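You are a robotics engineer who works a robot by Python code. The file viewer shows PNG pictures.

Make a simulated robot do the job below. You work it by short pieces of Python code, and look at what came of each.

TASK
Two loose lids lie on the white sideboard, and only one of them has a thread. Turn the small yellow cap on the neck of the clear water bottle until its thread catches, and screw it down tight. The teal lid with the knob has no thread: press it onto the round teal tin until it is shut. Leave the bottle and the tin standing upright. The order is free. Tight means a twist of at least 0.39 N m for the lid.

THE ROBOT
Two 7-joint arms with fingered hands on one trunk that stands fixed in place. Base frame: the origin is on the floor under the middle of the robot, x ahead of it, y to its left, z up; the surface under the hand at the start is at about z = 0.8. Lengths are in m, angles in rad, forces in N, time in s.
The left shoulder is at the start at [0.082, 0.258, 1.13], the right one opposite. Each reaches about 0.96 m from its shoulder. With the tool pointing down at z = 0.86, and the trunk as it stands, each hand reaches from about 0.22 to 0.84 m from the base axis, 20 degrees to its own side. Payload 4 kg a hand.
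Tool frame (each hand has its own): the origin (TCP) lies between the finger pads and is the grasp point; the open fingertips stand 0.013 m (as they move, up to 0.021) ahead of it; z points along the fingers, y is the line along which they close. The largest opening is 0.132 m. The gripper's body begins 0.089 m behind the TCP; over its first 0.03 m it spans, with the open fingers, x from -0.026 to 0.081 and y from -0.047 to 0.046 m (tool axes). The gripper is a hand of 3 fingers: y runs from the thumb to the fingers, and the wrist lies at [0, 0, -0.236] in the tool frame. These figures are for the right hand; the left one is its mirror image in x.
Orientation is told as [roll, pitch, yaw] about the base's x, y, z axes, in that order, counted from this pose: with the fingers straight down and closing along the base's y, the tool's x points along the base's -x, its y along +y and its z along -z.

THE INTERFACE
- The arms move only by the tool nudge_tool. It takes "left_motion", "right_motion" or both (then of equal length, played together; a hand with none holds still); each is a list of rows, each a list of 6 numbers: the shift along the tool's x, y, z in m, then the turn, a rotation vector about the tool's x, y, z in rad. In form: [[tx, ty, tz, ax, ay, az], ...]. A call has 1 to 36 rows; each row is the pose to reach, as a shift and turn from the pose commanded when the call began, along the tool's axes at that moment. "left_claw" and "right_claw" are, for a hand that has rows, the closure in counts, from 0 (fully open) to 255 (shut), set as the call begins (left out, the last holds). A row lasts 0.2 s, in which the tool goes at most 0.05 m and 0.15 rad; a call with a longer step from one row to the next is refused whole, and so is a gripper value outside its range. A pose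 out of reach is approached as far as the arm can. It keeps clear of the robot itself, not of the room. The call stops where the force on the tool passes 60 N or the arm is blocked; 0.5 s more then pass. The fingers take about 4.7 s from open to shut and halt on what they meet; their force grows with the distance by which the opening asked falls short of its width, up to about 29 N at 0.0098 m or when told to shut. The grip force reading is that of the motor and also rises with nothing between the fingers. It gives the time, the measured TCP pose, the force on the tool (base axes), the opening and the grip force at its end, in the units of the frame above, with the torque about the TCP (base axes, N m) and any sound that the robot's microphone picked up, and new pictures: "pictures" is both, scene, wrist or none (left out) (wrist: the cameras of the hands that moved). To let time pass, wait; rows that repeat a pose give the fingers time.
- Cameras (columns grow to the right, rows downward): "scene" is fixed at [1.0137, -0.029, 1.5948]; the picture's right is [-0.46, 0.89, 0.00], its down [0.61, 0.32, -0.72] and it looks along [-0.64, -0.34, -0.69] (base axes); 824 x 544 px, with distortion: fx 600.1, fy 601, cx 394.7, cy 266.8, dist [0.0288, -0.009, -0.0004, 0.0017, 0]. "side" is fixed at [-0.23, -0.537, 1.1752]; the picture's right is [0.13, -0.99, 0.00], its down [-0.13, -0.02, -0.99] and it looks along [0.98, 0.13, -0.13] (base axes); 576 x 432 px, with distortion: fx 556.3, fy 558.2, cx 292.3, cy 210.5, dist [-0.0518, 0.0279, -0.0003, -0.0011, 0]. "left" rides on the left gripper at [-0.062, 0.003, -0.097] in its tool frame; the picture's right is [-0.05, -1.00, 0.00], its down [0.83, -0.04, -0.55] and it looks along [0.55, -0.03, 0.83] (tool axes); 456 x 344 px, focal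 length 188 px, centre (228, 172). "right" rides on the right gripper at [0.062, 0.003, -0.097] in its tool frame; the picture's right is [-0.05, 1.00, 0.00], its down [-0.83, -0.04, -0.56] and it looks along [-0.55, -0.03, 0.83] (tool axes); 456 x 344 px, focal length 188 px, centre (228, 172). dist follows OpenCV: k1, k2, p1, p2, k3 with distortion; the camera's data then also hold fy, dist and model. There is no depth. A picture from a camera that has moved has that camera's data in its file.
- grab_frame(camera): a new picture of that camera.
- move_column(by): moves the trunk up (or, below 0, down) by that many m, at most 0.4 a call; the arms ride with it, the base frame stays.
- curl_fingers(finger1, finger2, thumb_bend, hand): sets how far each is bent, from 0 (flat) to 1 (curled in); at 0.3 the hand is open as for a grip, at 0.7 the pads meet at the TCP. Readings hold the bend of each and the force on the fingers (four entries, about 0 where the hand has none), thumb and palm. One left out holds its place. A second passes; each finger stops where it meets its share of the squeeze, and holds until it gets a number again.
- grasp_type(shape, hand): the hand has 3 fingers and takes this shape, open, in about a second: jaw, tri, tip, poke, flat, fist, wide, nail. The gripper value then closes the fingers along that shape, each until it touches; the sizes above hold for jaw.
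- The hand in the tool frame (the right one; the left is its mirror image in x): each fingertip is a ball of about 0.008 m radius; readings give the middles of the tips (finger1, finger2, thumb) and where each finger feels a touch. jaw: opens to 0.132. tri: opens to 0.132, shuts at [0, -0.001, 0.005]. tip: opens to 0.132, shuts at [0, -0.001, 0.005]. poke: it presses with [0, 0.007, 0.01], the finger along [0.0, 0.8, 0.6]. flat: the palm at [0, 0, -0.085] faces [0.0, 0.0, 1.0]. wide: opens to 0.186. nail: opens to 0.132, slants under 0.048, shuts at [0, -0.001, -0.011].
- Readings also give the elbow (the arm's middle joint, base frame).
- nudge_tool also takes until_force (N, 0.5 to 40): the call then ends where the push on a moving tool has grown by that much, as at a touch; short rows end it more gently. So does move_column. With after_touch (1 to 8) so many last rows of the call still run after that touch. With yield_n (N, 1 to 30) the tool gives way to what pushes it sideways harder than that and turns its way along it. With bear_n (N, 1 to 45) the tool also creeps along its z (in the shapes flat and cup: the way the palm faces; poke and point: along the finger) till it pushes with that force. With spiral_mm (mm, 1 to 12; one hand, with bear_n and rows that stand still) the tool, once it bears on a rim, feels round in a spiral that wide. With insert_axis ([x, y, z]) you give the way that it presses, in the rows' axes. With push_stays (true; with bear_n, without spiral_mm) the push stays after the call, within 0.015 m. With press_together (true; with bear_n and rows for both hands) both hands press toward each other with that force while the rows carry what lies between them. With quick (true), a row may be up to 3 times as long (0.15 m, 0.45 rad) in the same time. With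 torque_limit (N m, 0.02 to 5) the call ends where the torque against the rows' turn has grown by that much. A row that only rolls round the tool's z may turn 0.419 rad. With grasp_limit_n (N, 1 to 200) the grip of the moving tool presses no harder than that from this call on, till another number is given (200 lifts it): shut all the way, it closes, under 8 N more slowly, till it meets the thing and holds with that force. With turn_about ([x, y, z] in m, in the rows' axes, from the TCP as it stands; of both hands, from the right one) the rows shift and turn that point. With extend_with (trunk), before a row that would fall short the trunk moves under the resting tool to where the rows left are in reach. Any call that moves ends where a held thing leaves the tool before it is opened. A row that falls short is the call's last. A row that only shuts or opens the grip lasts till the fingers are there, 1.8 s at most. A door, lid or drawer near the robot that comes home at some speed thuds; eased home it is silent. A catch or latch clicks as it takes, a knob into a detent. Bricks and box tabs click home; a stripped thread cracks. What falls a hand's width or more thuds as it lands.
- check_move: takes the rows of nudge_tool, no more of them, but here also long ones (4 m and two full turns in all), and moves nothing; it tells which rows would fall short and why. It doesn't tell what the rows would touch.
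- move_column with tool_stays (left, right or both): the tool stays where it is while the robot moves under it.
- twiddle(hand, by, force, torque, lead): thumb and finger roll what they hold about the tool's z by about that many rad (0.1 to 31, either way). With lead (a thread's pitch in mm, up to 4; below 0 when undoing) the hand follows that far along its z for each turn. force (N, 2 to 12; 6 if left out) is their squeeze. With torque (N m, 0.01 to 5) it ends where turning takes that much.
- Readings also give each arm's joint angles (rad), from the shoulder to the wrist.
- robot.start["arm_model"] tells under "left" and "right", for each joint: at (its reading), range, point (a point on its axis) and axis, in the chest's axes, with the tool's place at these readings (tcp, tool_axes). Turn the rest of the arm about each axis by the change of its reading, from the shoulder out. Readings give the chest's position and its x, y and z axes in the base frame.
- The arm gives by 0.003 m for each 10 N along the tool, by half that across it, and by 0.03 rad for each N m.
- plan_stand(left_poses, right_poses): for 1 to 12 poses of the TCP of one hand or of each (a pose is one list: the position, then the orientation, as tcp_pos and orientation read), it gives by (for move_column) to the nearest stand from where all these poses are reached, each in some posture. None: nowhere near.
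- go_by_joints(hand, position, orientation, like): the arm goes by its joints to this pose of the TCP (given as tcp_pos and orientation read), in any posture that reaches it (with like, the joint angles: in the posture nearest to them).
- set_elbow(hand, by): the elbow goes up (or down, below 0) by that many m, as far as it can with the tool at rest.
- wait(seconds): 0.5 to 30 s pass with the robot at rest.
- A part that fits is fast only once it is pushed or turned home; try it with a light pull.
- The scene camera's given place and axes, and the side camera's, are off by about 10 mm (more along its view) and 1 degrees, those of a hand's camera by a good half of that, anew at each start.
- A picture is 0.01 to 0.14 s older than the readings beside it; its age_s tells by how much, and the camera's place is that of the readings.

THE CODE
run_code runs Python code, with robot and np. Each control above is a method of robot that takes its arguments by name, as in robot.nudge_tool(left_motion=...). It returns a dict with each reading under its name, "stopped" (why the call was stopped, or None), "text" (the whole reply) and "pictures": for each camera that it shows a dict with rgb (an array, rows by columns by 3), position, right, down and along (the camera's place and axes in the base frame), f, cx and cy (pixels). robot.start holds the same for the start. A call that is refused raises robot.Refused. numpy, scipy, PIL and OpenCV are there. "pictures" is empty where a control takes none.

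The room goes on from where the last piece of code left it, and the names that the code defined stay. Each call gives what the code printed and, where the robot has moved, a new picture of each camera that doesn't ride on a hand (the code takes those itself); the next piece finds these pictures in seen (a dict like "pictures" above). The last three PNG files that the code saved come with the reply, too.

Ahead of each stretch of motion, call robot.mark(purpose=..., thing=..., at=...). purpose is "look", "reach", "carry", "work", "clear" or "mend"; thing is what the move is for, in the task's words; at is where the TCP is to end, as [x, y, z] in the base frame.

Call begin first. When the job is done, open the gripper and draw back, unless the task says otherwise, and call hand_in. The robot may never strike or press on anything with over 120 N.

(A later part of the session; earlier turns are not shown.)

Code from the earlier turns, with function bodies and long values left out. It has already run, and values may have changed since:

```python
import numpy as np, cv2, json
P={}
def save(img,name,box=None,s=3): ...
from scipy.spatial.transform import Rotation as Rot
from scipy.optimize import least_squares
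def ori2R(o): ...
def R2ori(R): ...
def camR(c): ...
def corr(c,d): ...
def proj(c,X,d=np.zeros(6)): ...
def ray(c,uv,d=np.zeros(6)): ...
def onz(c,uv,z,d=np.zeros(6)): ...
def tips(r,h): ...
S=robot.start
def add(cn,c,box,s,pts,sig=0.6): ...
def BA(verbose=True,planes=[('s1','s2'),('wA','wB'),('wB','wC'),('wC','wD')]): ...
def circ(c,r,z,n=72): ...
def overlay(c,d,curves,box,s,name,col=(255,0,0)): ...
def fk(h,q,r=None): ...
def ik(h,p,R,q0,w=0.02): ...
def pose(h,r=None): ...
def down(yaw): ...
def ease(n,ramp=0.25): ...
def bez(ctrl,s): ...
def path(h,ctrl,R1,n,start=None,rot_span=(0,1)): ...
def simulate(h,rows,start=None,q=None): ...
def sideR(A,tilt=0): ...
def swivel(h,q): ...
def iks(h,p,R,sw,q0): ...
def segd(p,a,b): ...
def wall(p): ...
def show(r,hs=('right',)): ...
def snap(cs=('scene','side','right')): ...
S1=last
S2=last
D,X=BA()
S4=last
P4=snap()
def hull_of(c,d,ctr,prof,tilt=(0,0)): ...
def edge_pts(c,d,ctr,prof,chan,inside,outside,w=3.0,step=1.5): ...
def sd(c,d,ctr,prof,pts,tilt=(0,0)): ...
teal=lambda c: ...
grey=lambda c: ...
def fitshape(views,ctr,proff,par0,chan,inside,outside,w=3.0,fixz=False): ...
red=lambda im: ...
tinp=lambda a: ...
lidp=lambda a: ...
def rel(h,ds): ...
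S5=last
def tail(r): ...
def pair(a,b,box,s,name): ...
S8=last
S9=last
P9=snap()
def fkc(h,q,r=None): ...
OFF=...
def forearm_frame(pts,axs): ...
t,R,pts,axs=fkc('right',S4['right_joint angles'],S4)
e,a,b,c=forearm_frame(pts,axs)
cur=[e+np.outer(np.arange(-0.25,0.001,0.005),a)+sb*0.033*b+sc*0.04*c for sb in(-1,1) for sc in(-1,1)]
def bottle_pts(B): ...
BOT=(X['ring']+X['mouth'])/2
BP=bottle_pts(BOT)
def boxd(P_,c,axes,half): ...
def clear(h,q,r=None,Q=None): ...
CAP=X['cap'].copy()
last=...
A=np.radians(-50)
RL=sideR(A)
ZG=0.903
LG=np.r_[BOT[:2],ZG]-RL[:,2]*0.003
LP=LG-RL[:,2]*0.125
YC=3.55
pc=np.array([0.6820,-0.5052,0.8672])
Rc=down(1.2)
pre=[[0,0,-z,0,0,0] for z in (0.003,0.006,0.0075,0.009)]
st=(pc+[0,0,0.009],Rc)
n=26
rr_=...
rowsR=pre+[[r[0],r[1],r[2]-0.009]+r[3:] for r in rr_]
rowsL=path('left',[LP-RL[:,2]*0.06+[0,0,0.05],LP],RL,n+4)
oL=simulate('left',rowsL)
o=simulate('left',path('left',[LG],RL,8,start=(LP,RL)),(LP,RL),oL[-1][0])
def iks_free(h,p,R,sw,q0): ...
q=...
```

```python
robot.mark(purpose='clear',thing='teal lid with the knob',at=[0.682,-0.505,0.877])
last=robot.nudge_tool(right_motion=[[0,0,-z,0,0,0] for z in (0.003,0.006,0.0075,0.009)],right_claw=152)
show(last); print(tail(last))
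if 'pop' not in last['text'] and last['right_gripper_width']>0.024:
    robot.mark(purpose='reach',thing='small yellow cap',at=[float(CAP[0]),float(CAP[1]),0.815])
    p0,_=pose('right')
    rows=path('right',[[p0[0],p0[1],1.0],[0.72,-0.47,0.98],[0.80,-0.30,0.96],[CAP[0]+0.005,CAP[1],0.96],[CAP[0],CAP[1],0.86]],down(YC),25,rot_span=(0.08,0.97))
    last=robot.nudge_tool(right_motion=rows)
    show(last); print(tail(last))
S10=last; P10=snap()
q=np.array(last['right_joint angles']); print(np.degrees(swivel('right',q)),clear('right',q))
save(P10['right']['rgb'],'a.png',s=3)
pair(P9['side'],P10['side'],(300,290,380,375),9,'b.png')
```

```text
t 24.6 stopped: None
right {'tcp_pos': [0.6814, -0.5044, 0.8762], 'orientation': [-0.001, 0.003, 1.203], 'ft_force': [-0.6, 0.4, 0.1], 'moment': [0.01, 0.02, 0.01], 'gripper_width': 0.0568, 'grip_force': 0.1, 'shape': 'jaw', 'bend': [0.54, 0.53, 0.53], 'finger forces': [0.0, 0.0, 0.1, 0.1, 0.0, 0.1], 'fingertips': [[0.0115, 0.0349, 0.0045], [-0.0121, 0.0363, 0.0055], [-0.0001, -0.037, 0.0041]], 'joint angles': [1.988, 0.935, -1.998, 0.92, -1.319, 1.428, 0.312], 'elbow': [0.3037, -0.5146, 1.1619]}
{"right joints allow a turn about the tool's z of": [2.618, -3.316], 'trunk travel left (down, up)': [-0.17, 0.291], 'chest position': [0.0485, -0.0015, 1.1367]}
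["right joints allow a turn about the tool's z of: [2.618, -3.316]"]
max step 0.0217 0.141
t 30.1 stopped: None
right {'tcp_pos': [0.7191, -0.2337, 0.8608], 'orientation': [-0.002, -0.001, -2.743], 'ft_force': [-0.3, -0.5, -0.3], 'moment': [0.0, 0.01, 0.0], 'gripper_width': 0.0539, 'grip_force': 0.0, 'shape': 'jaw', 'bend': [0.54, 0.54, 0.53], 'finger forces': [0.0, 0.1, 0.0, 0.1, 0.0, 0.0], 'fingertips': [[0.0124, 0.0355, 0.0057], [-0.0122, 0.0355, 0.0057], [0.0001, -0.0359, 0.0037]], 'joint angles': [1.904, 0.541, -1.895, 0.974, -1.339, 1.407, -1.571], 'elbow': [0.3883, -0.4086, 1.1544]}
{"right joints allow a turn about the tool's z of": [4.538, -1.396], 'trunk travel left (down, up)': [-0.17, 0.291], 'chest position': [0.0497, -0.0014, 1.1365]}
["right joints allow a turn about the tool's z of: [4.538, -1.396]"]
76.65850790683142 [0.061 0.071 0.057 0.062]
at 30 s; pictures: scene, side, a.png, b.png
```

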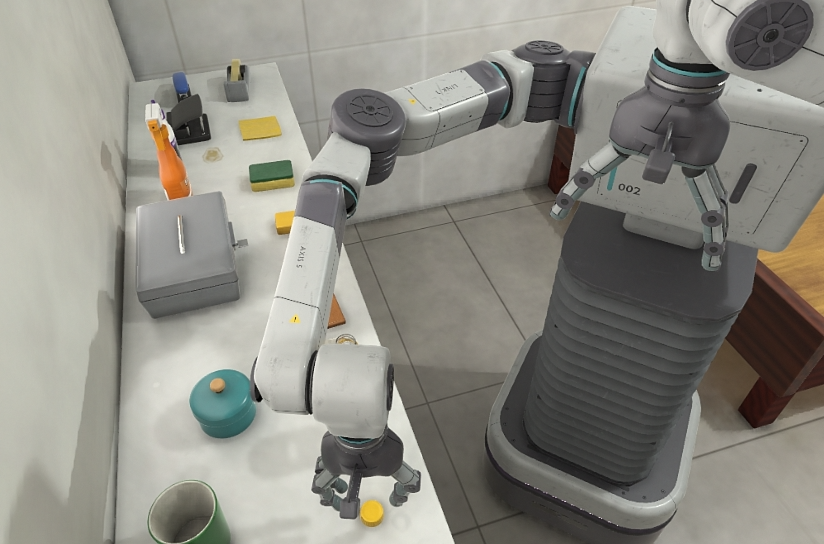

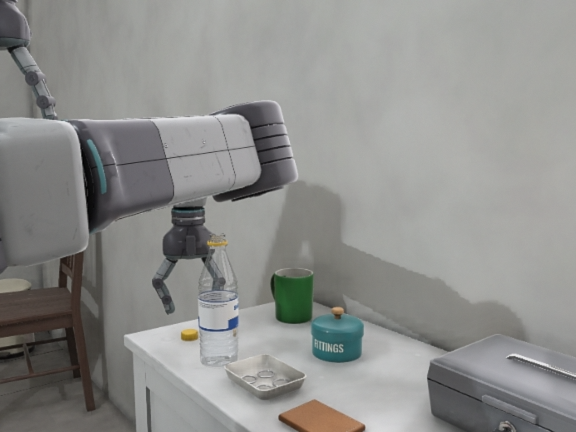

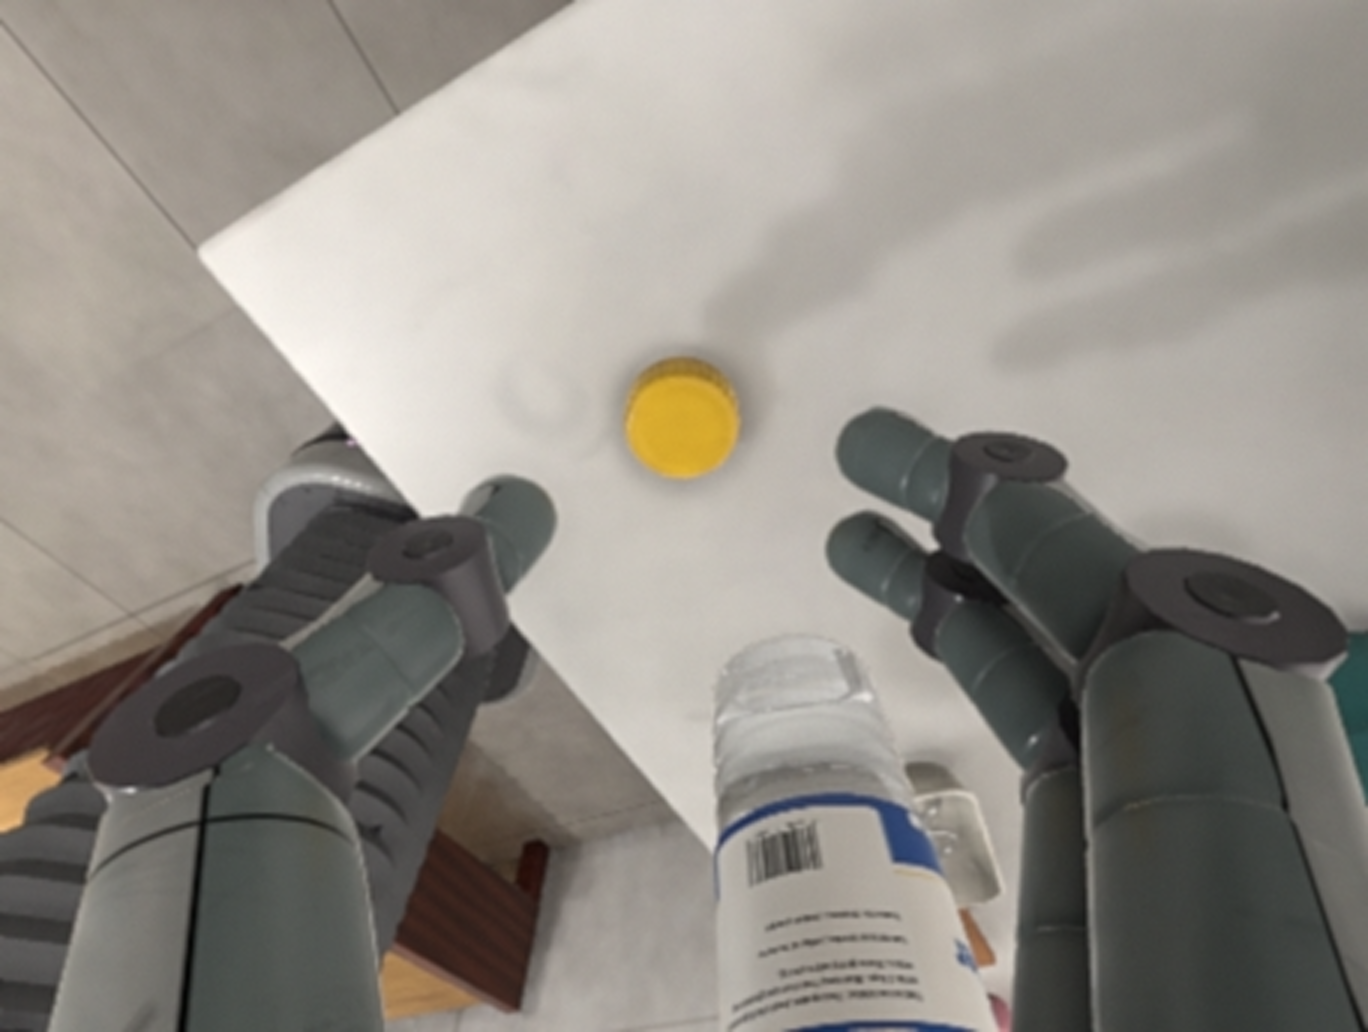

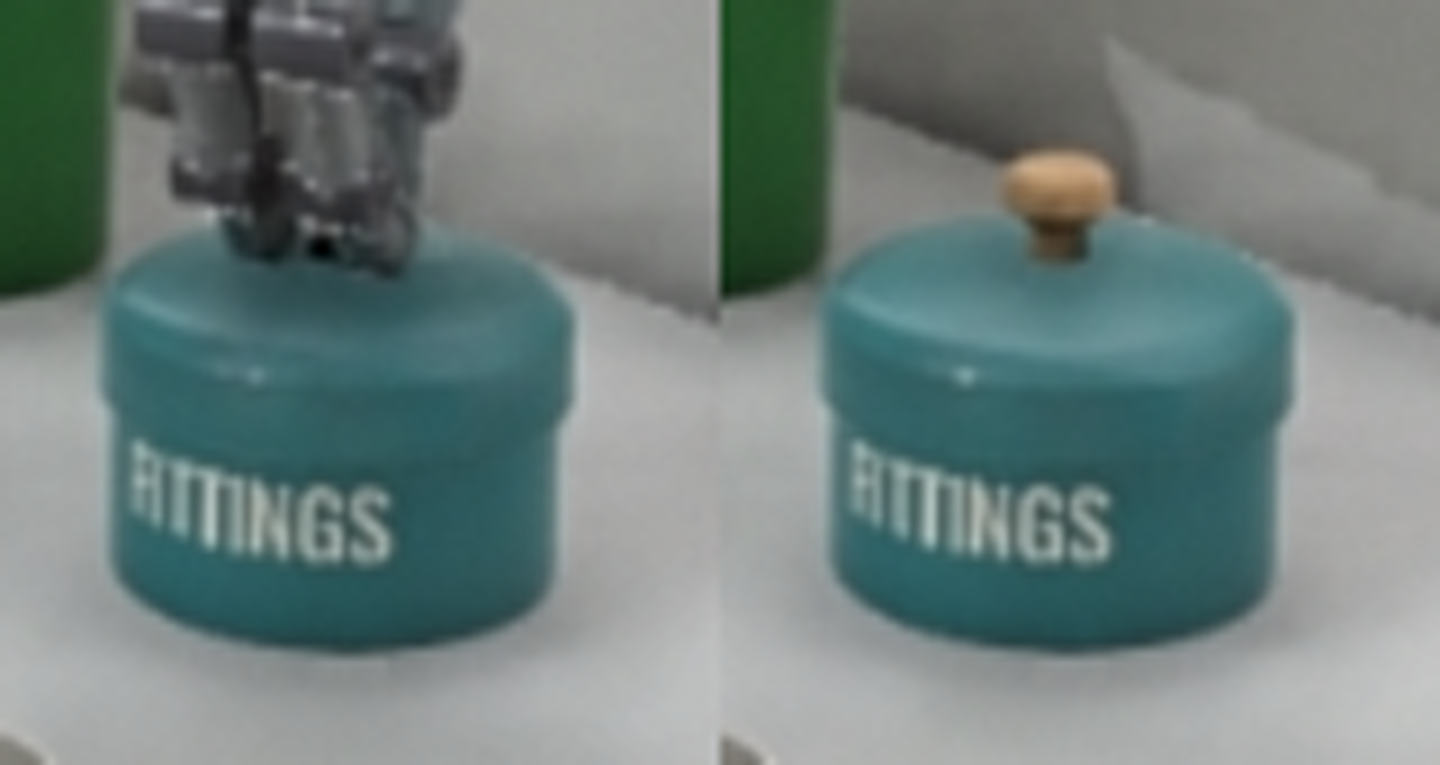

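```python
yel=lambda c:(c[0]-c[2]>55)
grey2=lambda c:np.ptp(c)<28 and c.mean()>100
blue=lambda im:im[...,2]
capp=lambda a:[(a[0],0),(a[0],a[1]-0.001),(a[0]-0.001,a[1])]
views=[('scene',P['scene']),('side',P['side']),('right',P10['right'])]
xc=fitshape(views,np.r_[CAP[:2],0.8005],capp,[0.0155,0.012],blue,yel,grey2,w=4)
xc2=fitshape(views[:2],np.r_[CAP[:2],0.8005],capp,[0.0155,0.012],blue,yel,grey2)
xc3=fitshape(views[2:],np.r_[xc[:2],0.8007],capp,[0.0155,0.012],blue,yel,grey2,w=4,fixz=True)
cur=[circ(xc,xc[3],xc[2],36),circ(xc,xc[3],xc[2]+xc[4],36),circ(BOT,0.032,0.862),circ(BOT,0.032,0.913),circ(BOT,0.031,0.805)]
overlay(P10['right'],D['right'],cur+[tips(S10,'right')],(150,100,340,344),5,'a.png')
overlay(P10['side'],D['side'],cur+[tips(S10,'right')],(140,220,260,370),8,'b.png')
overlay(P10['scene'],D['scene'],cur+[tips(S10,'right')],(300,440,440,544),8,'c.png');
```

```text
[ 0.7169 -0.2328  0.8005  0.015   0.0129] [53, 34, 83] rms 0.6
[ 0.7185 -0.2325  0.8003  0.0154  0.0122] [54, 34] rms 0.22
[ 0.7169 -0.2327  0.8007  0.0149  0.0135] [83] rms 0.15
at 30 s; pictures: a.png, b.png, c.png
```

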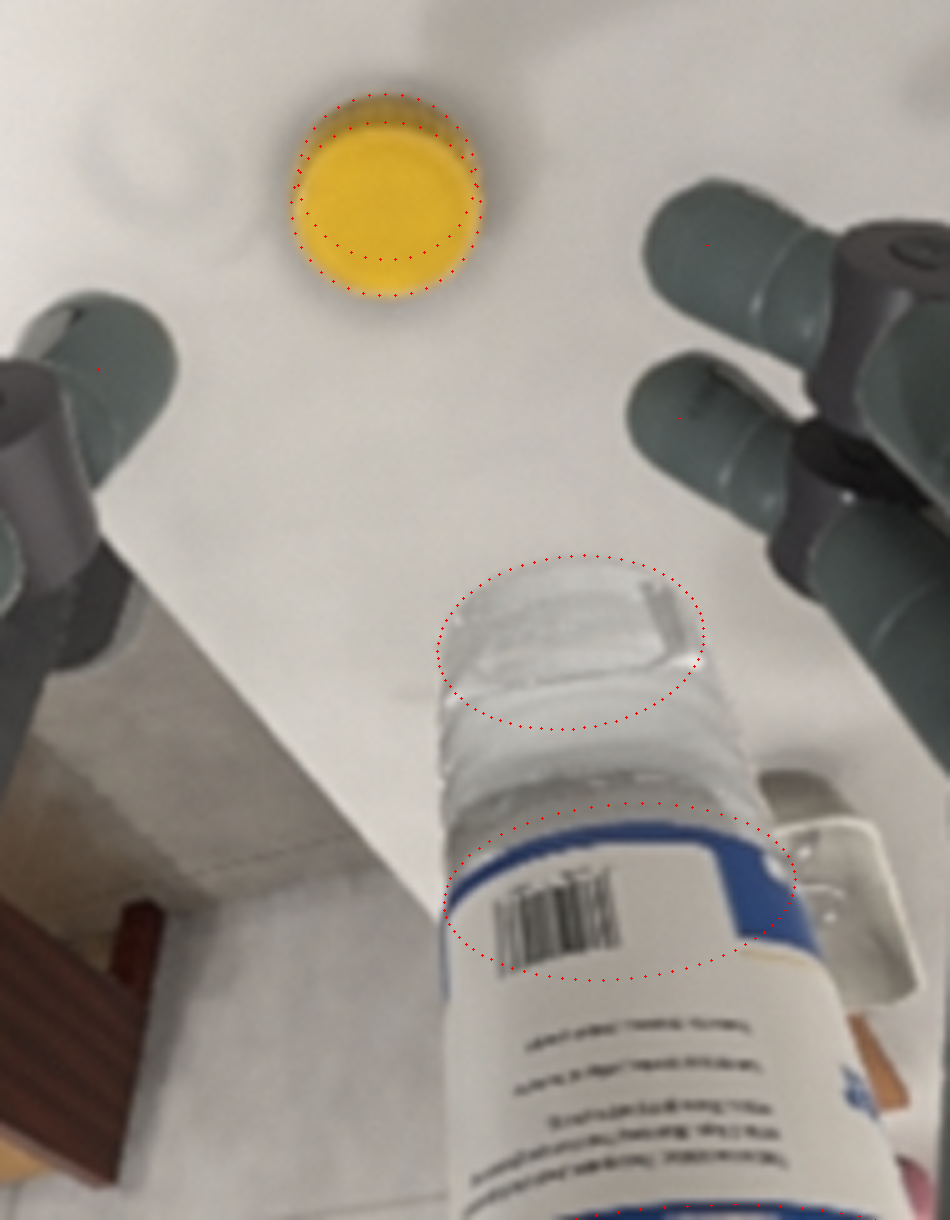

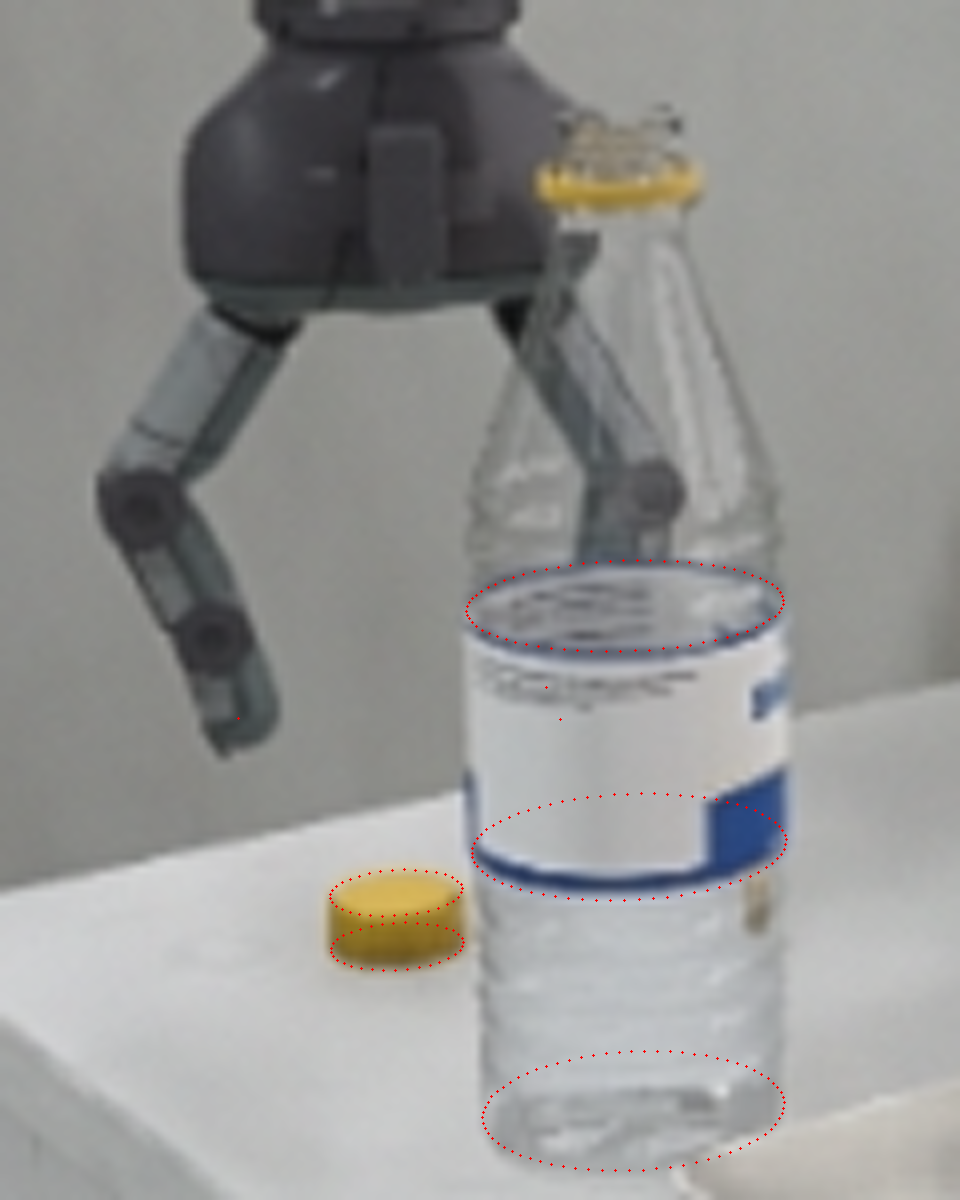

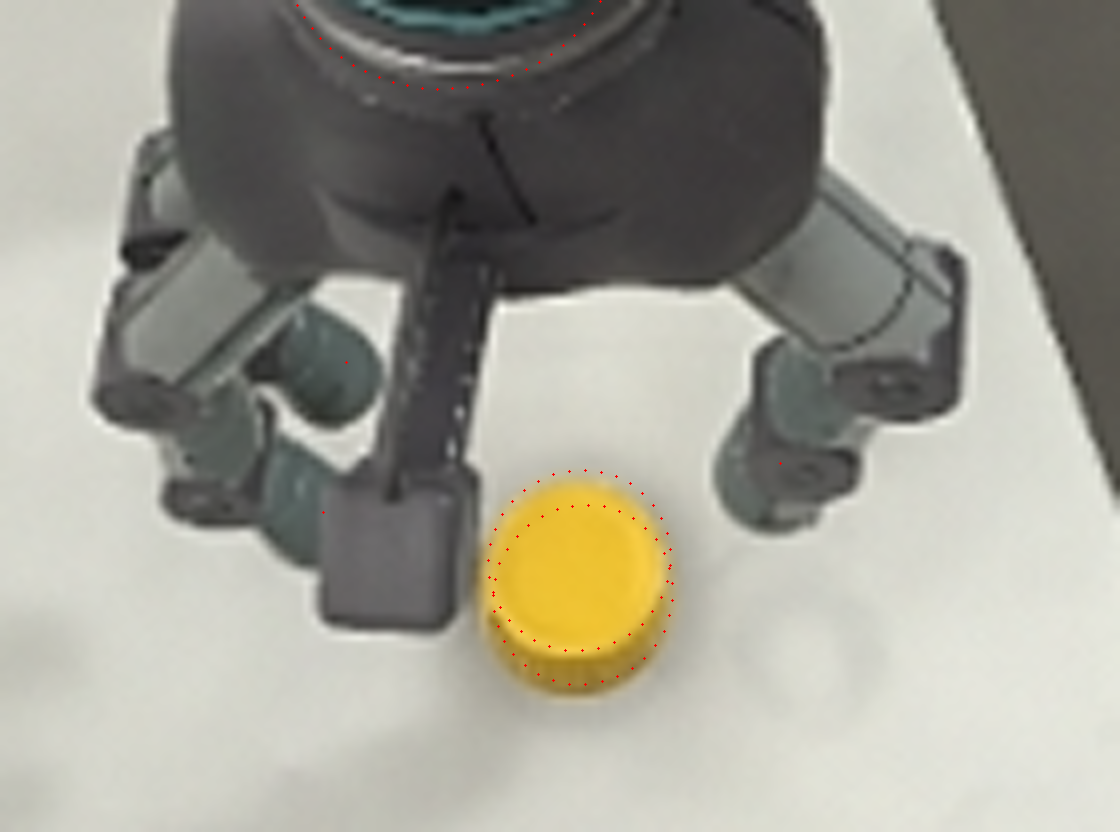

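```python
zs=[0.003,0.008,0.013,0.018,0.023,0.028,0.033,0.038,0.042,0.0445,0.046,0.047,0.048,0.049,0.050]
rows=rel('right',[[-0.0023*min(1,z/0.025),0.0014*min(1,z/0.025),-z] for z in zs])
last=robot.nudge_tool(right_motion=rows,right_claw=176,until_force=2.5)
show(last); print(tail(last))
S11=last; P11=snap()
q=np.array(last['right_joint angles']); print(np.degrees(swivel('right',q)),clear('right',q))
print(tips(last,'right'))
x=fitshape([('right',P11['right'])],np.r_[xc[:2],0.8005],lambda a:capp([0.015,0.013]),[],blue,yel,grey2,w=5)
p,R=pose('right'); print('cap in tool',(x[:3]-p)@R)
save(P11['right']['rgb'],'a.png',box=(140,100,330,240),s=6)
save(P11['side']['rgb'],'b.png',box=(140,190,260,370),s=7)
```

```text
t 33.5 stopped: stopped in row 15 (right hand): the force on the tool changed by as much as was asked; the commanded pose now lies on the row's line, as far along as the tool got
right {'tcp_pos': [0.7178, -0.2315, 0.814], 'orientation': [-0.002, -0.002, -2.74], 'ft_force': [-0.7, 0.0, -0.2], 'moment': [-0.01, -0.03, -0.01], 'gripper_width': 0.0416, 'grip_force': 0.0, 'shape': 'jaw', 'bend': [0.58, 0.58, 0.57], 'finger forces': [0.3, 0.1, 0.1, 0.0, 0.0, 0.1], 'fingertips': [[0.0123, 0.0283, 0.0049], [-0.0121, 0.0277, 0.0052], [0.0002, -0.0302, 0.0047]], 'joint angles': [1.836, 0.532, -1.901, 0.963, -1.36, 1.34, -1.573], 'elbow': [0.3897, -0.4043, 1.1322]}
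{"right joints allow a turn about the tool's z of": [4.538, -1.396], 'trunk travel left (down, up)': [-0.17, 0.292], 'chest position': [0.0498, -0.0014, 1.1364], 'stopped in row 15 (right hand)': "the force on the tool changed by as much as was asked; the commanded pose now lies on the row's line, as far along as the tool got"}
["right joints allow a turn about the tool's z of: [4.538, -1.396]", "stopped in row 15 (right hand): the force on the tool changed by as much as was asked; the commanded pose now lies on the row's line, as far along as the tool got"]
76.26298268321523 [0.022 0.061 0.055 0.061]
[[ 0.7402 -0.2527  0.809 ]
 [ 0.7175 -0.2617  0.8088]
 [ 0.7062 -0.2036  0.8094]]
[ 0.7169 -0.2325  0.7993] [100] rms 0.36
cap in tool [-0.0012  0.0006  0.0147]
at 33 s; pictures: scene, side, a.png, b.png
```

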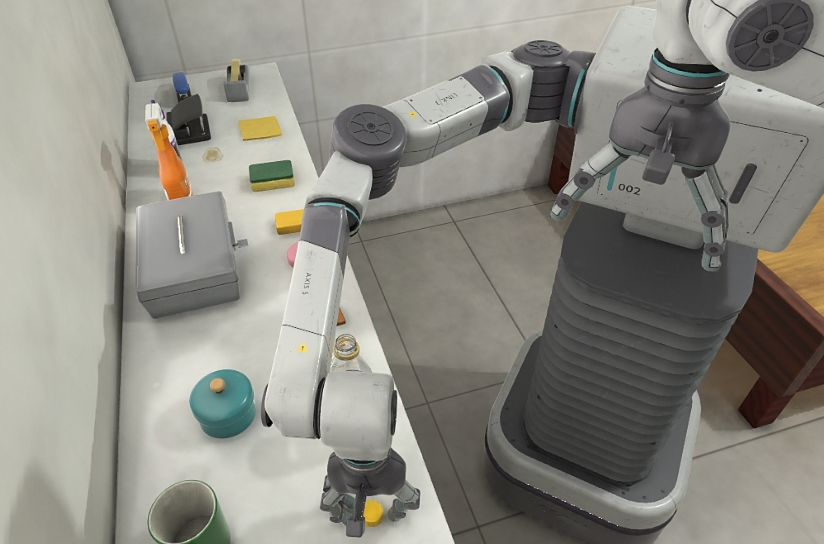

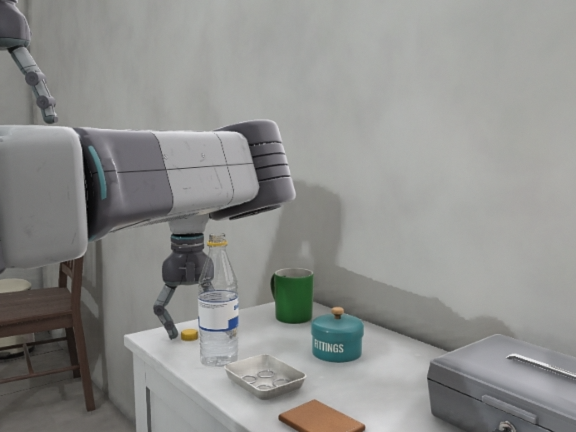

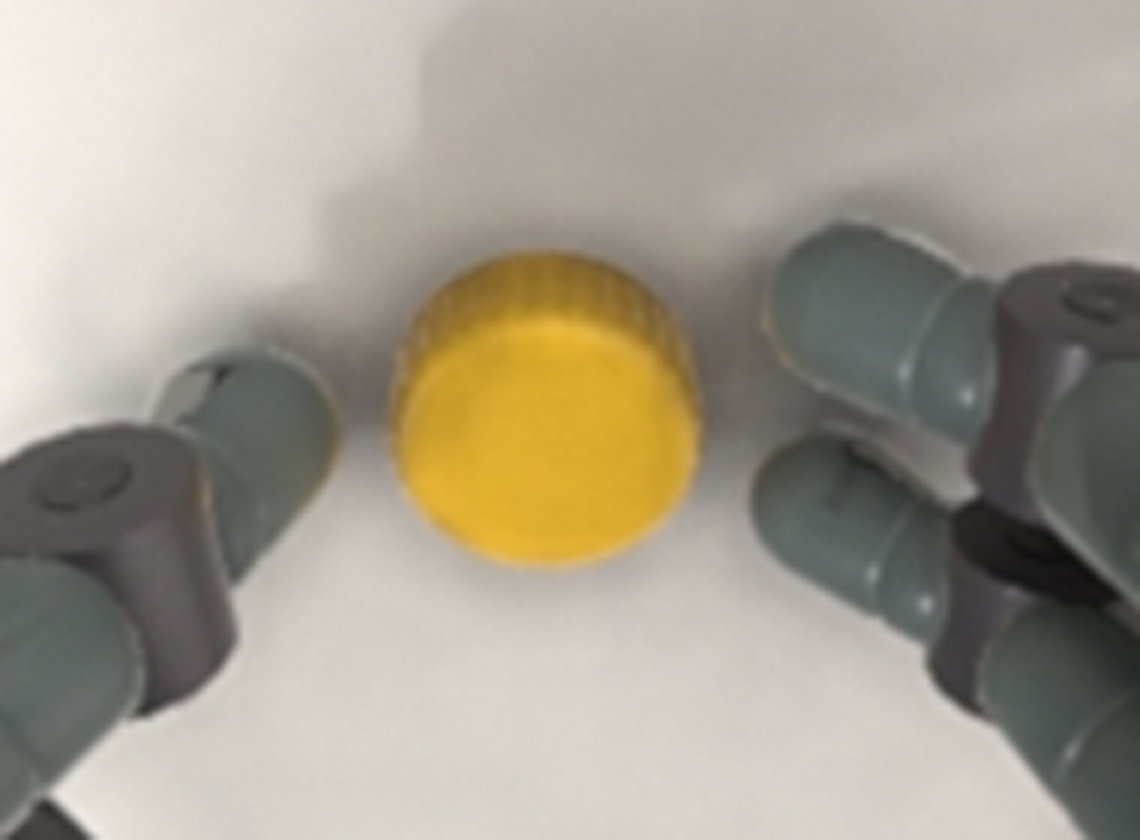

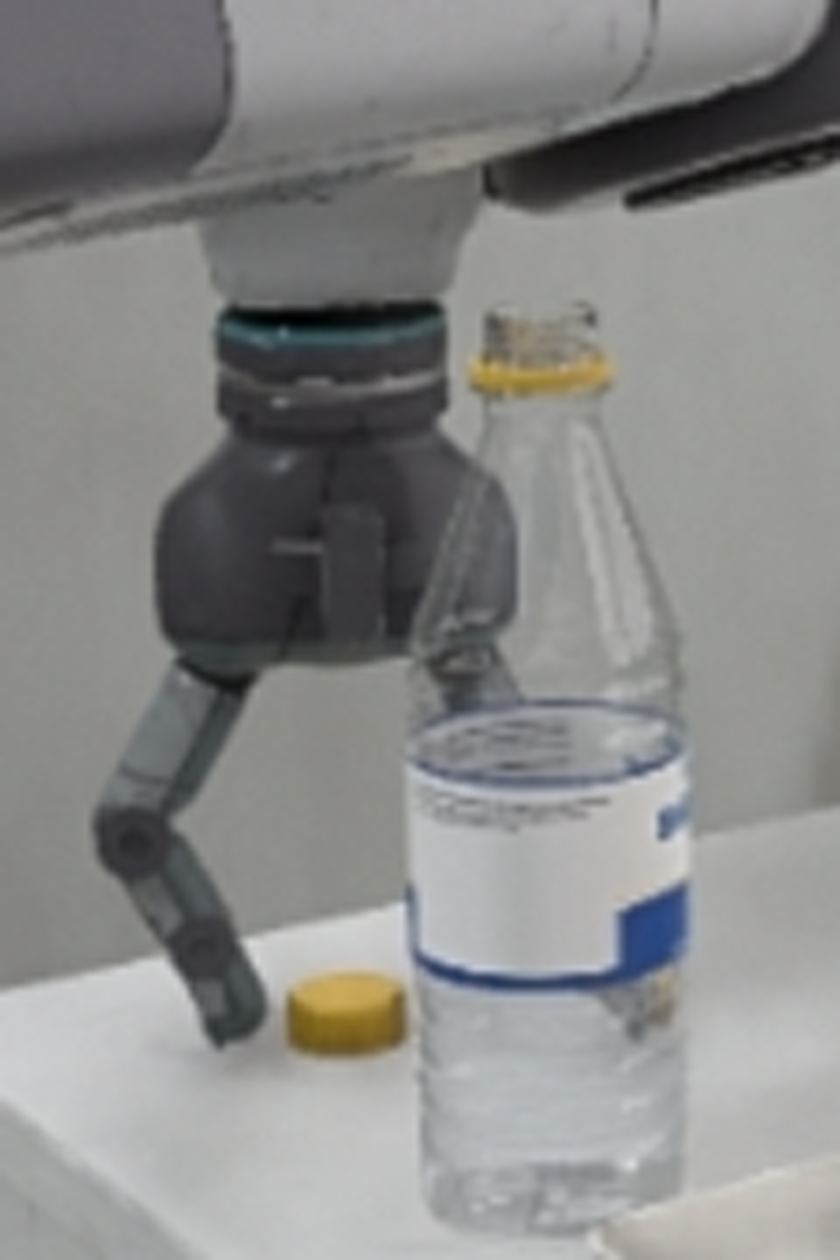

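```python
last=robot.nudge_tool(right_motion=[[-0.0007,0,0,0,0,0]]*6,right_claw=255,grasp_limit_n=14)
show(last); print(tail(last))
S12=last; P12=snap()
x=fitshape([('right',P12['right'])],np.r_[xc[:2],0.7995],lambda a:capp([0.015,0.013]),[],blue,yel,grey2,w=5)
p,R=pose('right'); print('cap in tool',(x[:3]-p)@R)
save(P12['right']['rgb'],'a.png',box=(140,100,330,240),s=6)
save(P12['side']['rgb'],'b.png',box=(140,280,230,360),s=10)
# left postures, camera under the hand
def sideD(A,tilt): return sideR(A,tilt)@np.diag([-1.,-1,1])
ql0=np.array(last['left_joint angles'])
for Ad,tilt in ((-45,0),(-45,8),(-35,8),(-55,8)):
    R=sideD(np.radians(Ad),np.radians(tilt))
    for sw in (70,90,110):
        out=[]; q=np.array([1.5,0.3,-1.6,2,-0.3,-0.8,0.2])
        for back in (0.15,0.003):
            q,err=iks('left',np.r_[BOT[:2],ZG]-R[:,2]*back-OFF['left'],R,np.radians(sw),q); out.append((q.round(2),round(err,2)))
        print(Ad,tilt,sw,*out[0],*out[1],fk('left',q)[2][3].round(2))
```

```text
t 35.8 stopped: None
right {'tcp_pos': [0.7178, -0.2316, 0.8139], 'orientation': [-0.002, -0.002, -2.74], 'ft_force': [0.9, -0.1, 0.0], 'mean force': [-0.06, 0.22, 0.16], 'moment': [0.0, 0.02, -0.02], 'gripper_width': 0.0247, 'grip_force': 13.7, 'shape': 'jaw', 'bend': [0.64, 0.62, 0.63], 'finger forces': [6.0, 6.4, 0.1, 0.1, 11.7, 0.0], 'fingertips': [[0.0121, 0.0177, 0.0049], [-0.0121, 0.0212, 0.0049], [-0.0008, -0.0204, 0.0032]], 'touch': [[0.008, 0.0138, 0.0053], [-0.0093, 0.0168, 0.0038], [-0.0005, -0.0141, 0.0034]], 'joint angles': [1.834, 0.532, -1.901, 0.963, -1.36, 1.34, -1.574], 'elbow': [0.3897, -0.4043, 1.1322]}
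{"right joints allow a turn about the tool's z of": [4.538, -1.396], 'trunk travel left (down, up)': [-0.17, 0.292], 'chest position': [0.0498, -0.0014, 1.1365]}
["right joints allow a turn about the tool's z of: [4.538, -1.396]"]
[ 0.7179 -0.2345  0.8008] [66] rms 0.55
cap in tool [-0.0011  0.0027  0.0131]
-45 0 70 [ 1.81  0.09 -2.33  1.86 -0.59 -1.21  0.79] 0.0 [ 1.74 -0.15 -2.25  1.32 -0.55 -0.89  0.91] 0.0 [0.42 0.18 1.09]
-45 0 90 [ 1.54  0.24 -2.1   1.84 -0.72 -1.06  0.55] 0.0 [ 1.52 -0.05 -2.    1.29 -0.69 -0.79  0.68] 0.0 [0.41 0.21 1.02]
-45 0 110 [ 1.24  0.32 -1.82  1.82 -0.83 -0.89  0.3 ] 0.0 [ 1.28 -0.01 -1.73  1.28 -0.83 -0.66  0.45] 0.0 [0.38 0.22 0.96]
-45 8 70 [ 1.9   0.13 -2.27  1.97 -0.39 -1.1   0.69] 0.0 [ 1.79 -0.13 -2.22  1.4  -0.36 -0.8   0.78] 0.0 [0.42 0.19 1.11]
-45 8 90 [ 1.61  0.26 -2.05  1.95 -0.46 -1.02  0.39] 0.0 [ 1.57 -0.04 -1.98  1.38 -0.44 -0.74  0.49] 0.0 [0.41 0.22 1.04]
-45 8 110 [ 1.3   0.32 -1.79  1.95 -0.51 -0.93  0.08] 0.0 [ 1.32 -0.   -1.73  1.37 -0.5  -0.67  0.19] 0.0 [0.39 0.23 0.97]
-35 8 70 [ 1.89 -0.05 -2.25  1.96 -0.16 -1.37  0.66] 0.0 [ 1.79 -0.21 -2.23  1.4  -0.15 -1.01  0.68] 0.0 [0.41 0.16 1.11]
-35 8 90 [ 1.62  0.07 -2.07  1.93 -0.32 -1.33  0.38] 0.0 [ 1.56 -0.12 -2.01  1.38 -0.29 -0.97  0.43] 0.0 [0.41 0.19 1.04]
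-35 8 110 [ 1.32  0.14 -1.85  1.9  -0.46 -1.24  0.11] 0.0 [ 1.33 -0.09 -1.77  1.35 -0.43 -0.91  0.18] 0.0 [0.38 0.2  0.97]
-55 8 70 [ 1.9   0.28 -2.26  1.9  -0.66 -0.79  0.81] 0.0 [ 1.79 -0.06 -2.19  1.33 -0.67 -0.58  0.98] 0.0 [0.42 0.21 1.11]
-55 8 90 [ 1.6   0.41 -1.99  1.9  -0.64 -0.67  0.47] 0.0 [ 1.56  0.03 -1.94  1.33 -0.68 -0.48  0.65] 0.0 [0.41 0.24 1.04]
-55 8 110 [ 1.27  0.45 -1.69  1.92 -0.54 -0.58  0.06] 0.0 [ 1.32  0.06 -1.68  1.34 -0.61 -0.4   0.25] 0.0 [0.39 0.25 0.97]
at 36 s; pictures: scene, side, a.png, b.png
```

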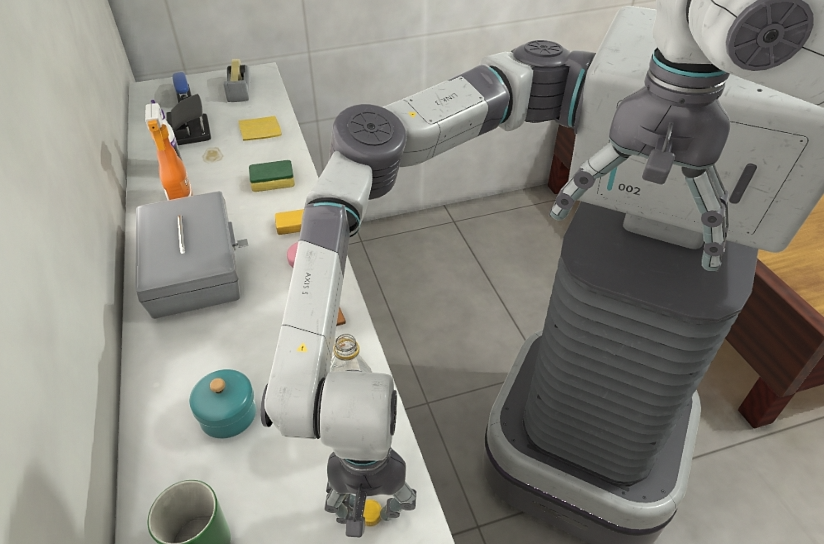

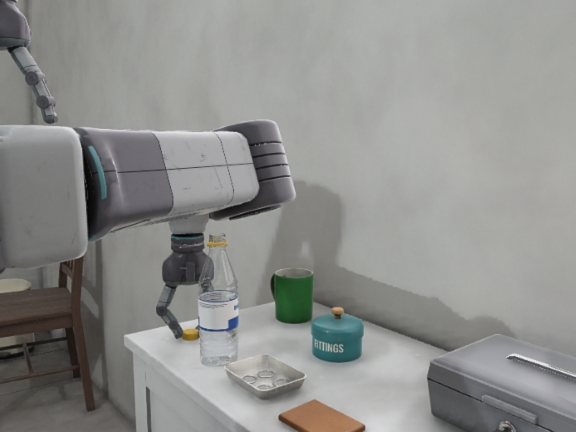

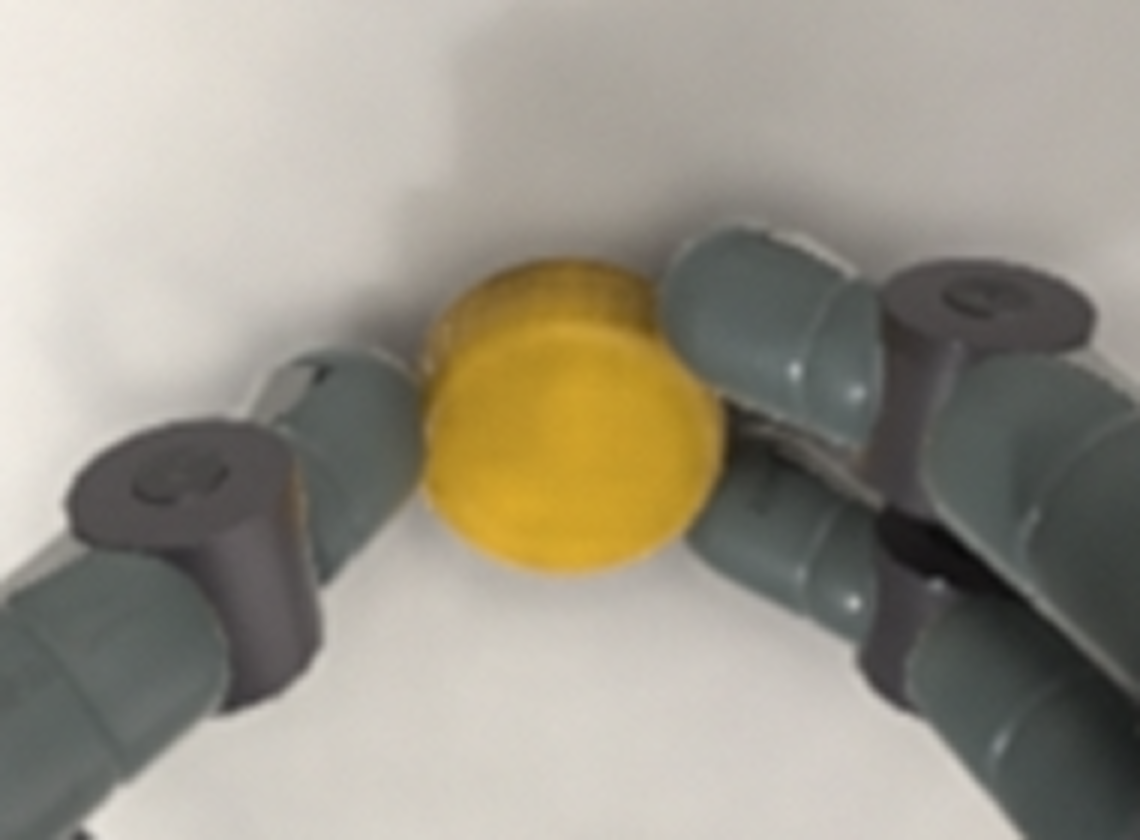

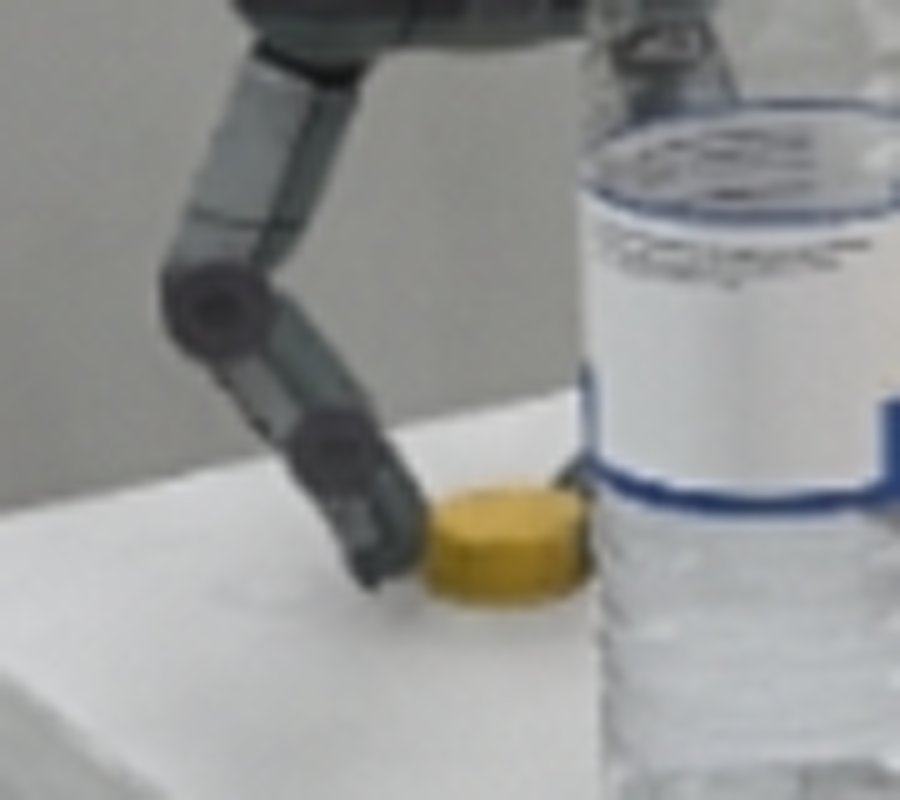

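```python
RL=sideD(np.radians(-45),np.radians(5)); ZG=0.900
LG=np.r_[BOT[:2],ZG]-RL[:,2]*0.003
LP=LG-RL[:,2]*0.125
ql1,err=iks('left',LP-OFF['left'],RL,np.radians(88),np.array([1.6,0.26,-2.05,1.9,-0.5,-1.0,0.4])); print(ql1,err,R2ori(RL),np.abs(ori2R(R2ori(RL))-RL).max())
for s in np.linspace(0,1,11):
    q=ql0+s*(ql1-ql0); t,R,pts,_=fkc('left',q)
    print(round(s,1),t.round(3),R[:,2].round(2),'bottle',round(boxd(BP,t+R@[0,0,-0.06],R.T,[0.03,0.085,0.08]),3),'wrist',pts[5].round(2))
CT=np.array([-0.0016,0.0025,0.0138])  # middle of the cap's lower rim in the tool frame
YM=4.55
Rm=down(YM); pm=np.r_[BOT[:2],1.0128+0.02]-Rm@CT
p0,Ra=pose('right')
rowsR=path('right',[[p0[0],p0[1],1.06],[p0[0]+0.01,p0[1],1.09],[pm[0]+0.02,pm[1]+0.015,1.09],pm],Rm,18,rot_span=(0.15,0.98))
q=np.array(last['right_joint angles'])
for r in rowsR:
    p=p0+Ra@np.array(r[:3]); R=Ra@Rot.from_rotvec(r[3:]).as_matrix()
    q,err=iks('right',p-OFF['right'],R,np.radians(78),q); print(p.round(3),round(err,3),clear('right',q),q[6].round(2))
print(robot.check_move(right_motion=rowsR)['text'])
```

```text
[ 1.6061  0.2015 -2.0783  1.8372 -0.5508 -1.0056  0.4915] 3.636884356372155e-15 [0.     1.4835 2.3562] 1.5265566588595902e-16
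0.0 [ 0.49  -0.039  1.199] [ 0. -0. -1.] bottle 0.261 wrist [ 0.49 -0.04  1.43]
0.1 [ 0.498 -0.1    1.149] [-0.02 -0.21 -0.98] bottle 0.195 wrist [ 0.5  -0.05  1.38]
0.2 [ 0.499 -0.157  1.109] [-0.05 -0.41 -0.91] bottle 0.146 wrist [ 0.51 -0.06  1.32]
0.3 [ 0.495 -0.208  1.079] [-0.07 -0.59 -0.8 ] bottle 0.112 wrist [ 0.51 -0.07  1.27]
0.4 [ 0.492 -0.249  1.056] [-0.06 -0.75 -0.66] bottle 0.088 wrist [ 0.51 -0.07  1.21]
0.5 [ 0.492 -0.279  1.039] [-0.02 -0.86 -0.51] bottle 0.068 wrist [ 0.5  -0.08  1.16]
0.6 [ 0.497 -0.296  1.022] [ 0.07 -0.93 -0.35] bottle 0.043 wrist [ 0.48 -0.08  1.11]
0.7 [ 0.507 -0.299  1.003] [ 0.2  -0.95 -0.22] bottle 0.013 wrist [ 0.46 -0.07  1.06]
0.8 [ 0.518 -0.288  0.979] [ 0.37 -0.92 -0.13] bottle 0.021 wrist [ 0.43 -0.07  1.01]
0.9 [ 0.529 -0.262  0.948] [ 0.54 -0.84 -0.09] bottle 0.043 wrist [ 0.4  -0.06  0.97]
1.0 [ 0.533 -0.223  0.911] [ 0.7  -0.7  -0.09] bottle 0.073 wrist [ 0.37 -0.06  0.93]
max step 0.0268 0.089
[ 0.718 -0.232  0.817] 0.0 [0.022 0.061 0.054 0.059] -1.57
[ 0.718 -0.232  0.826] 0.0 [0.029 0.063 0.054 0.059] -1.56
[ 0.718 -0.232  0.841] 0.0 [0.042 0.065 0.054 0.059] -1.56
[ 0.718 -0.232  0.861] 0.0 [0.06  0.07  0.055 0.059] -1.56
[ 0.718 -0.232  0.888] 0.0 [0.083 0.082 0.065 0.062] -1.63
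[ 0.718 -0.232  0.915] 0.0 [0.106 0.1   0.072 0.063] -1.72
[ 0.718 -0.233  0.942] 0.0 [0.129 0.121 0.077 0.064] -1.82
[ 0.717 -0.234  0.968] 0.0 [0.152 0.143 0.085 0.066] -1.91
[ 0.716 -0.235  0.995] 0.0 [0.174 0.167 0.098 0.071] -2.01
[ 0.712 -0.239  1.021] 0.0 [0.195 0.19  0.114 0.069] -2.11
[ 0.705 -0.245  1.047] 0.0 [0.216 0.212 0.131 0.064] -2.2
[ 0.692 -0.256  1.067] 0.0 [0.234 0.228 0.143 0.058] -2.29
[ 0.673 -0.271  1.075] 0.0 [0.245 0.235 0.148 0.052] -2.36
[ 0.652 -0.288  1.072] 0.0 [0.248 0.232 0.145 0.047] -2.43
[ 0.636 -0.299  1.065] 0.0 [0.244 0.224 0.137 0.039] -2.49
[ 0.627 -0.306  1.056] 0.0 [0.237 0.215 0.128 0.03 ] -2.53
[ 0.622 -0.31   1.049] 0.0 [0.232 0.209 0.121 0.023] -2.54
[ 0.621 -0.311  1.047] 0.0 [0.229 0.206 0.119 0.021] -2.54
every row is in reach
right fingertips at the last pose, as now bent (base frame): [[0.639, -0.303, 1.042], [0.638, -0.327, 1.042], [0.6, -0.309, 1.043]]
at 36 s; pictures: scene, side
```

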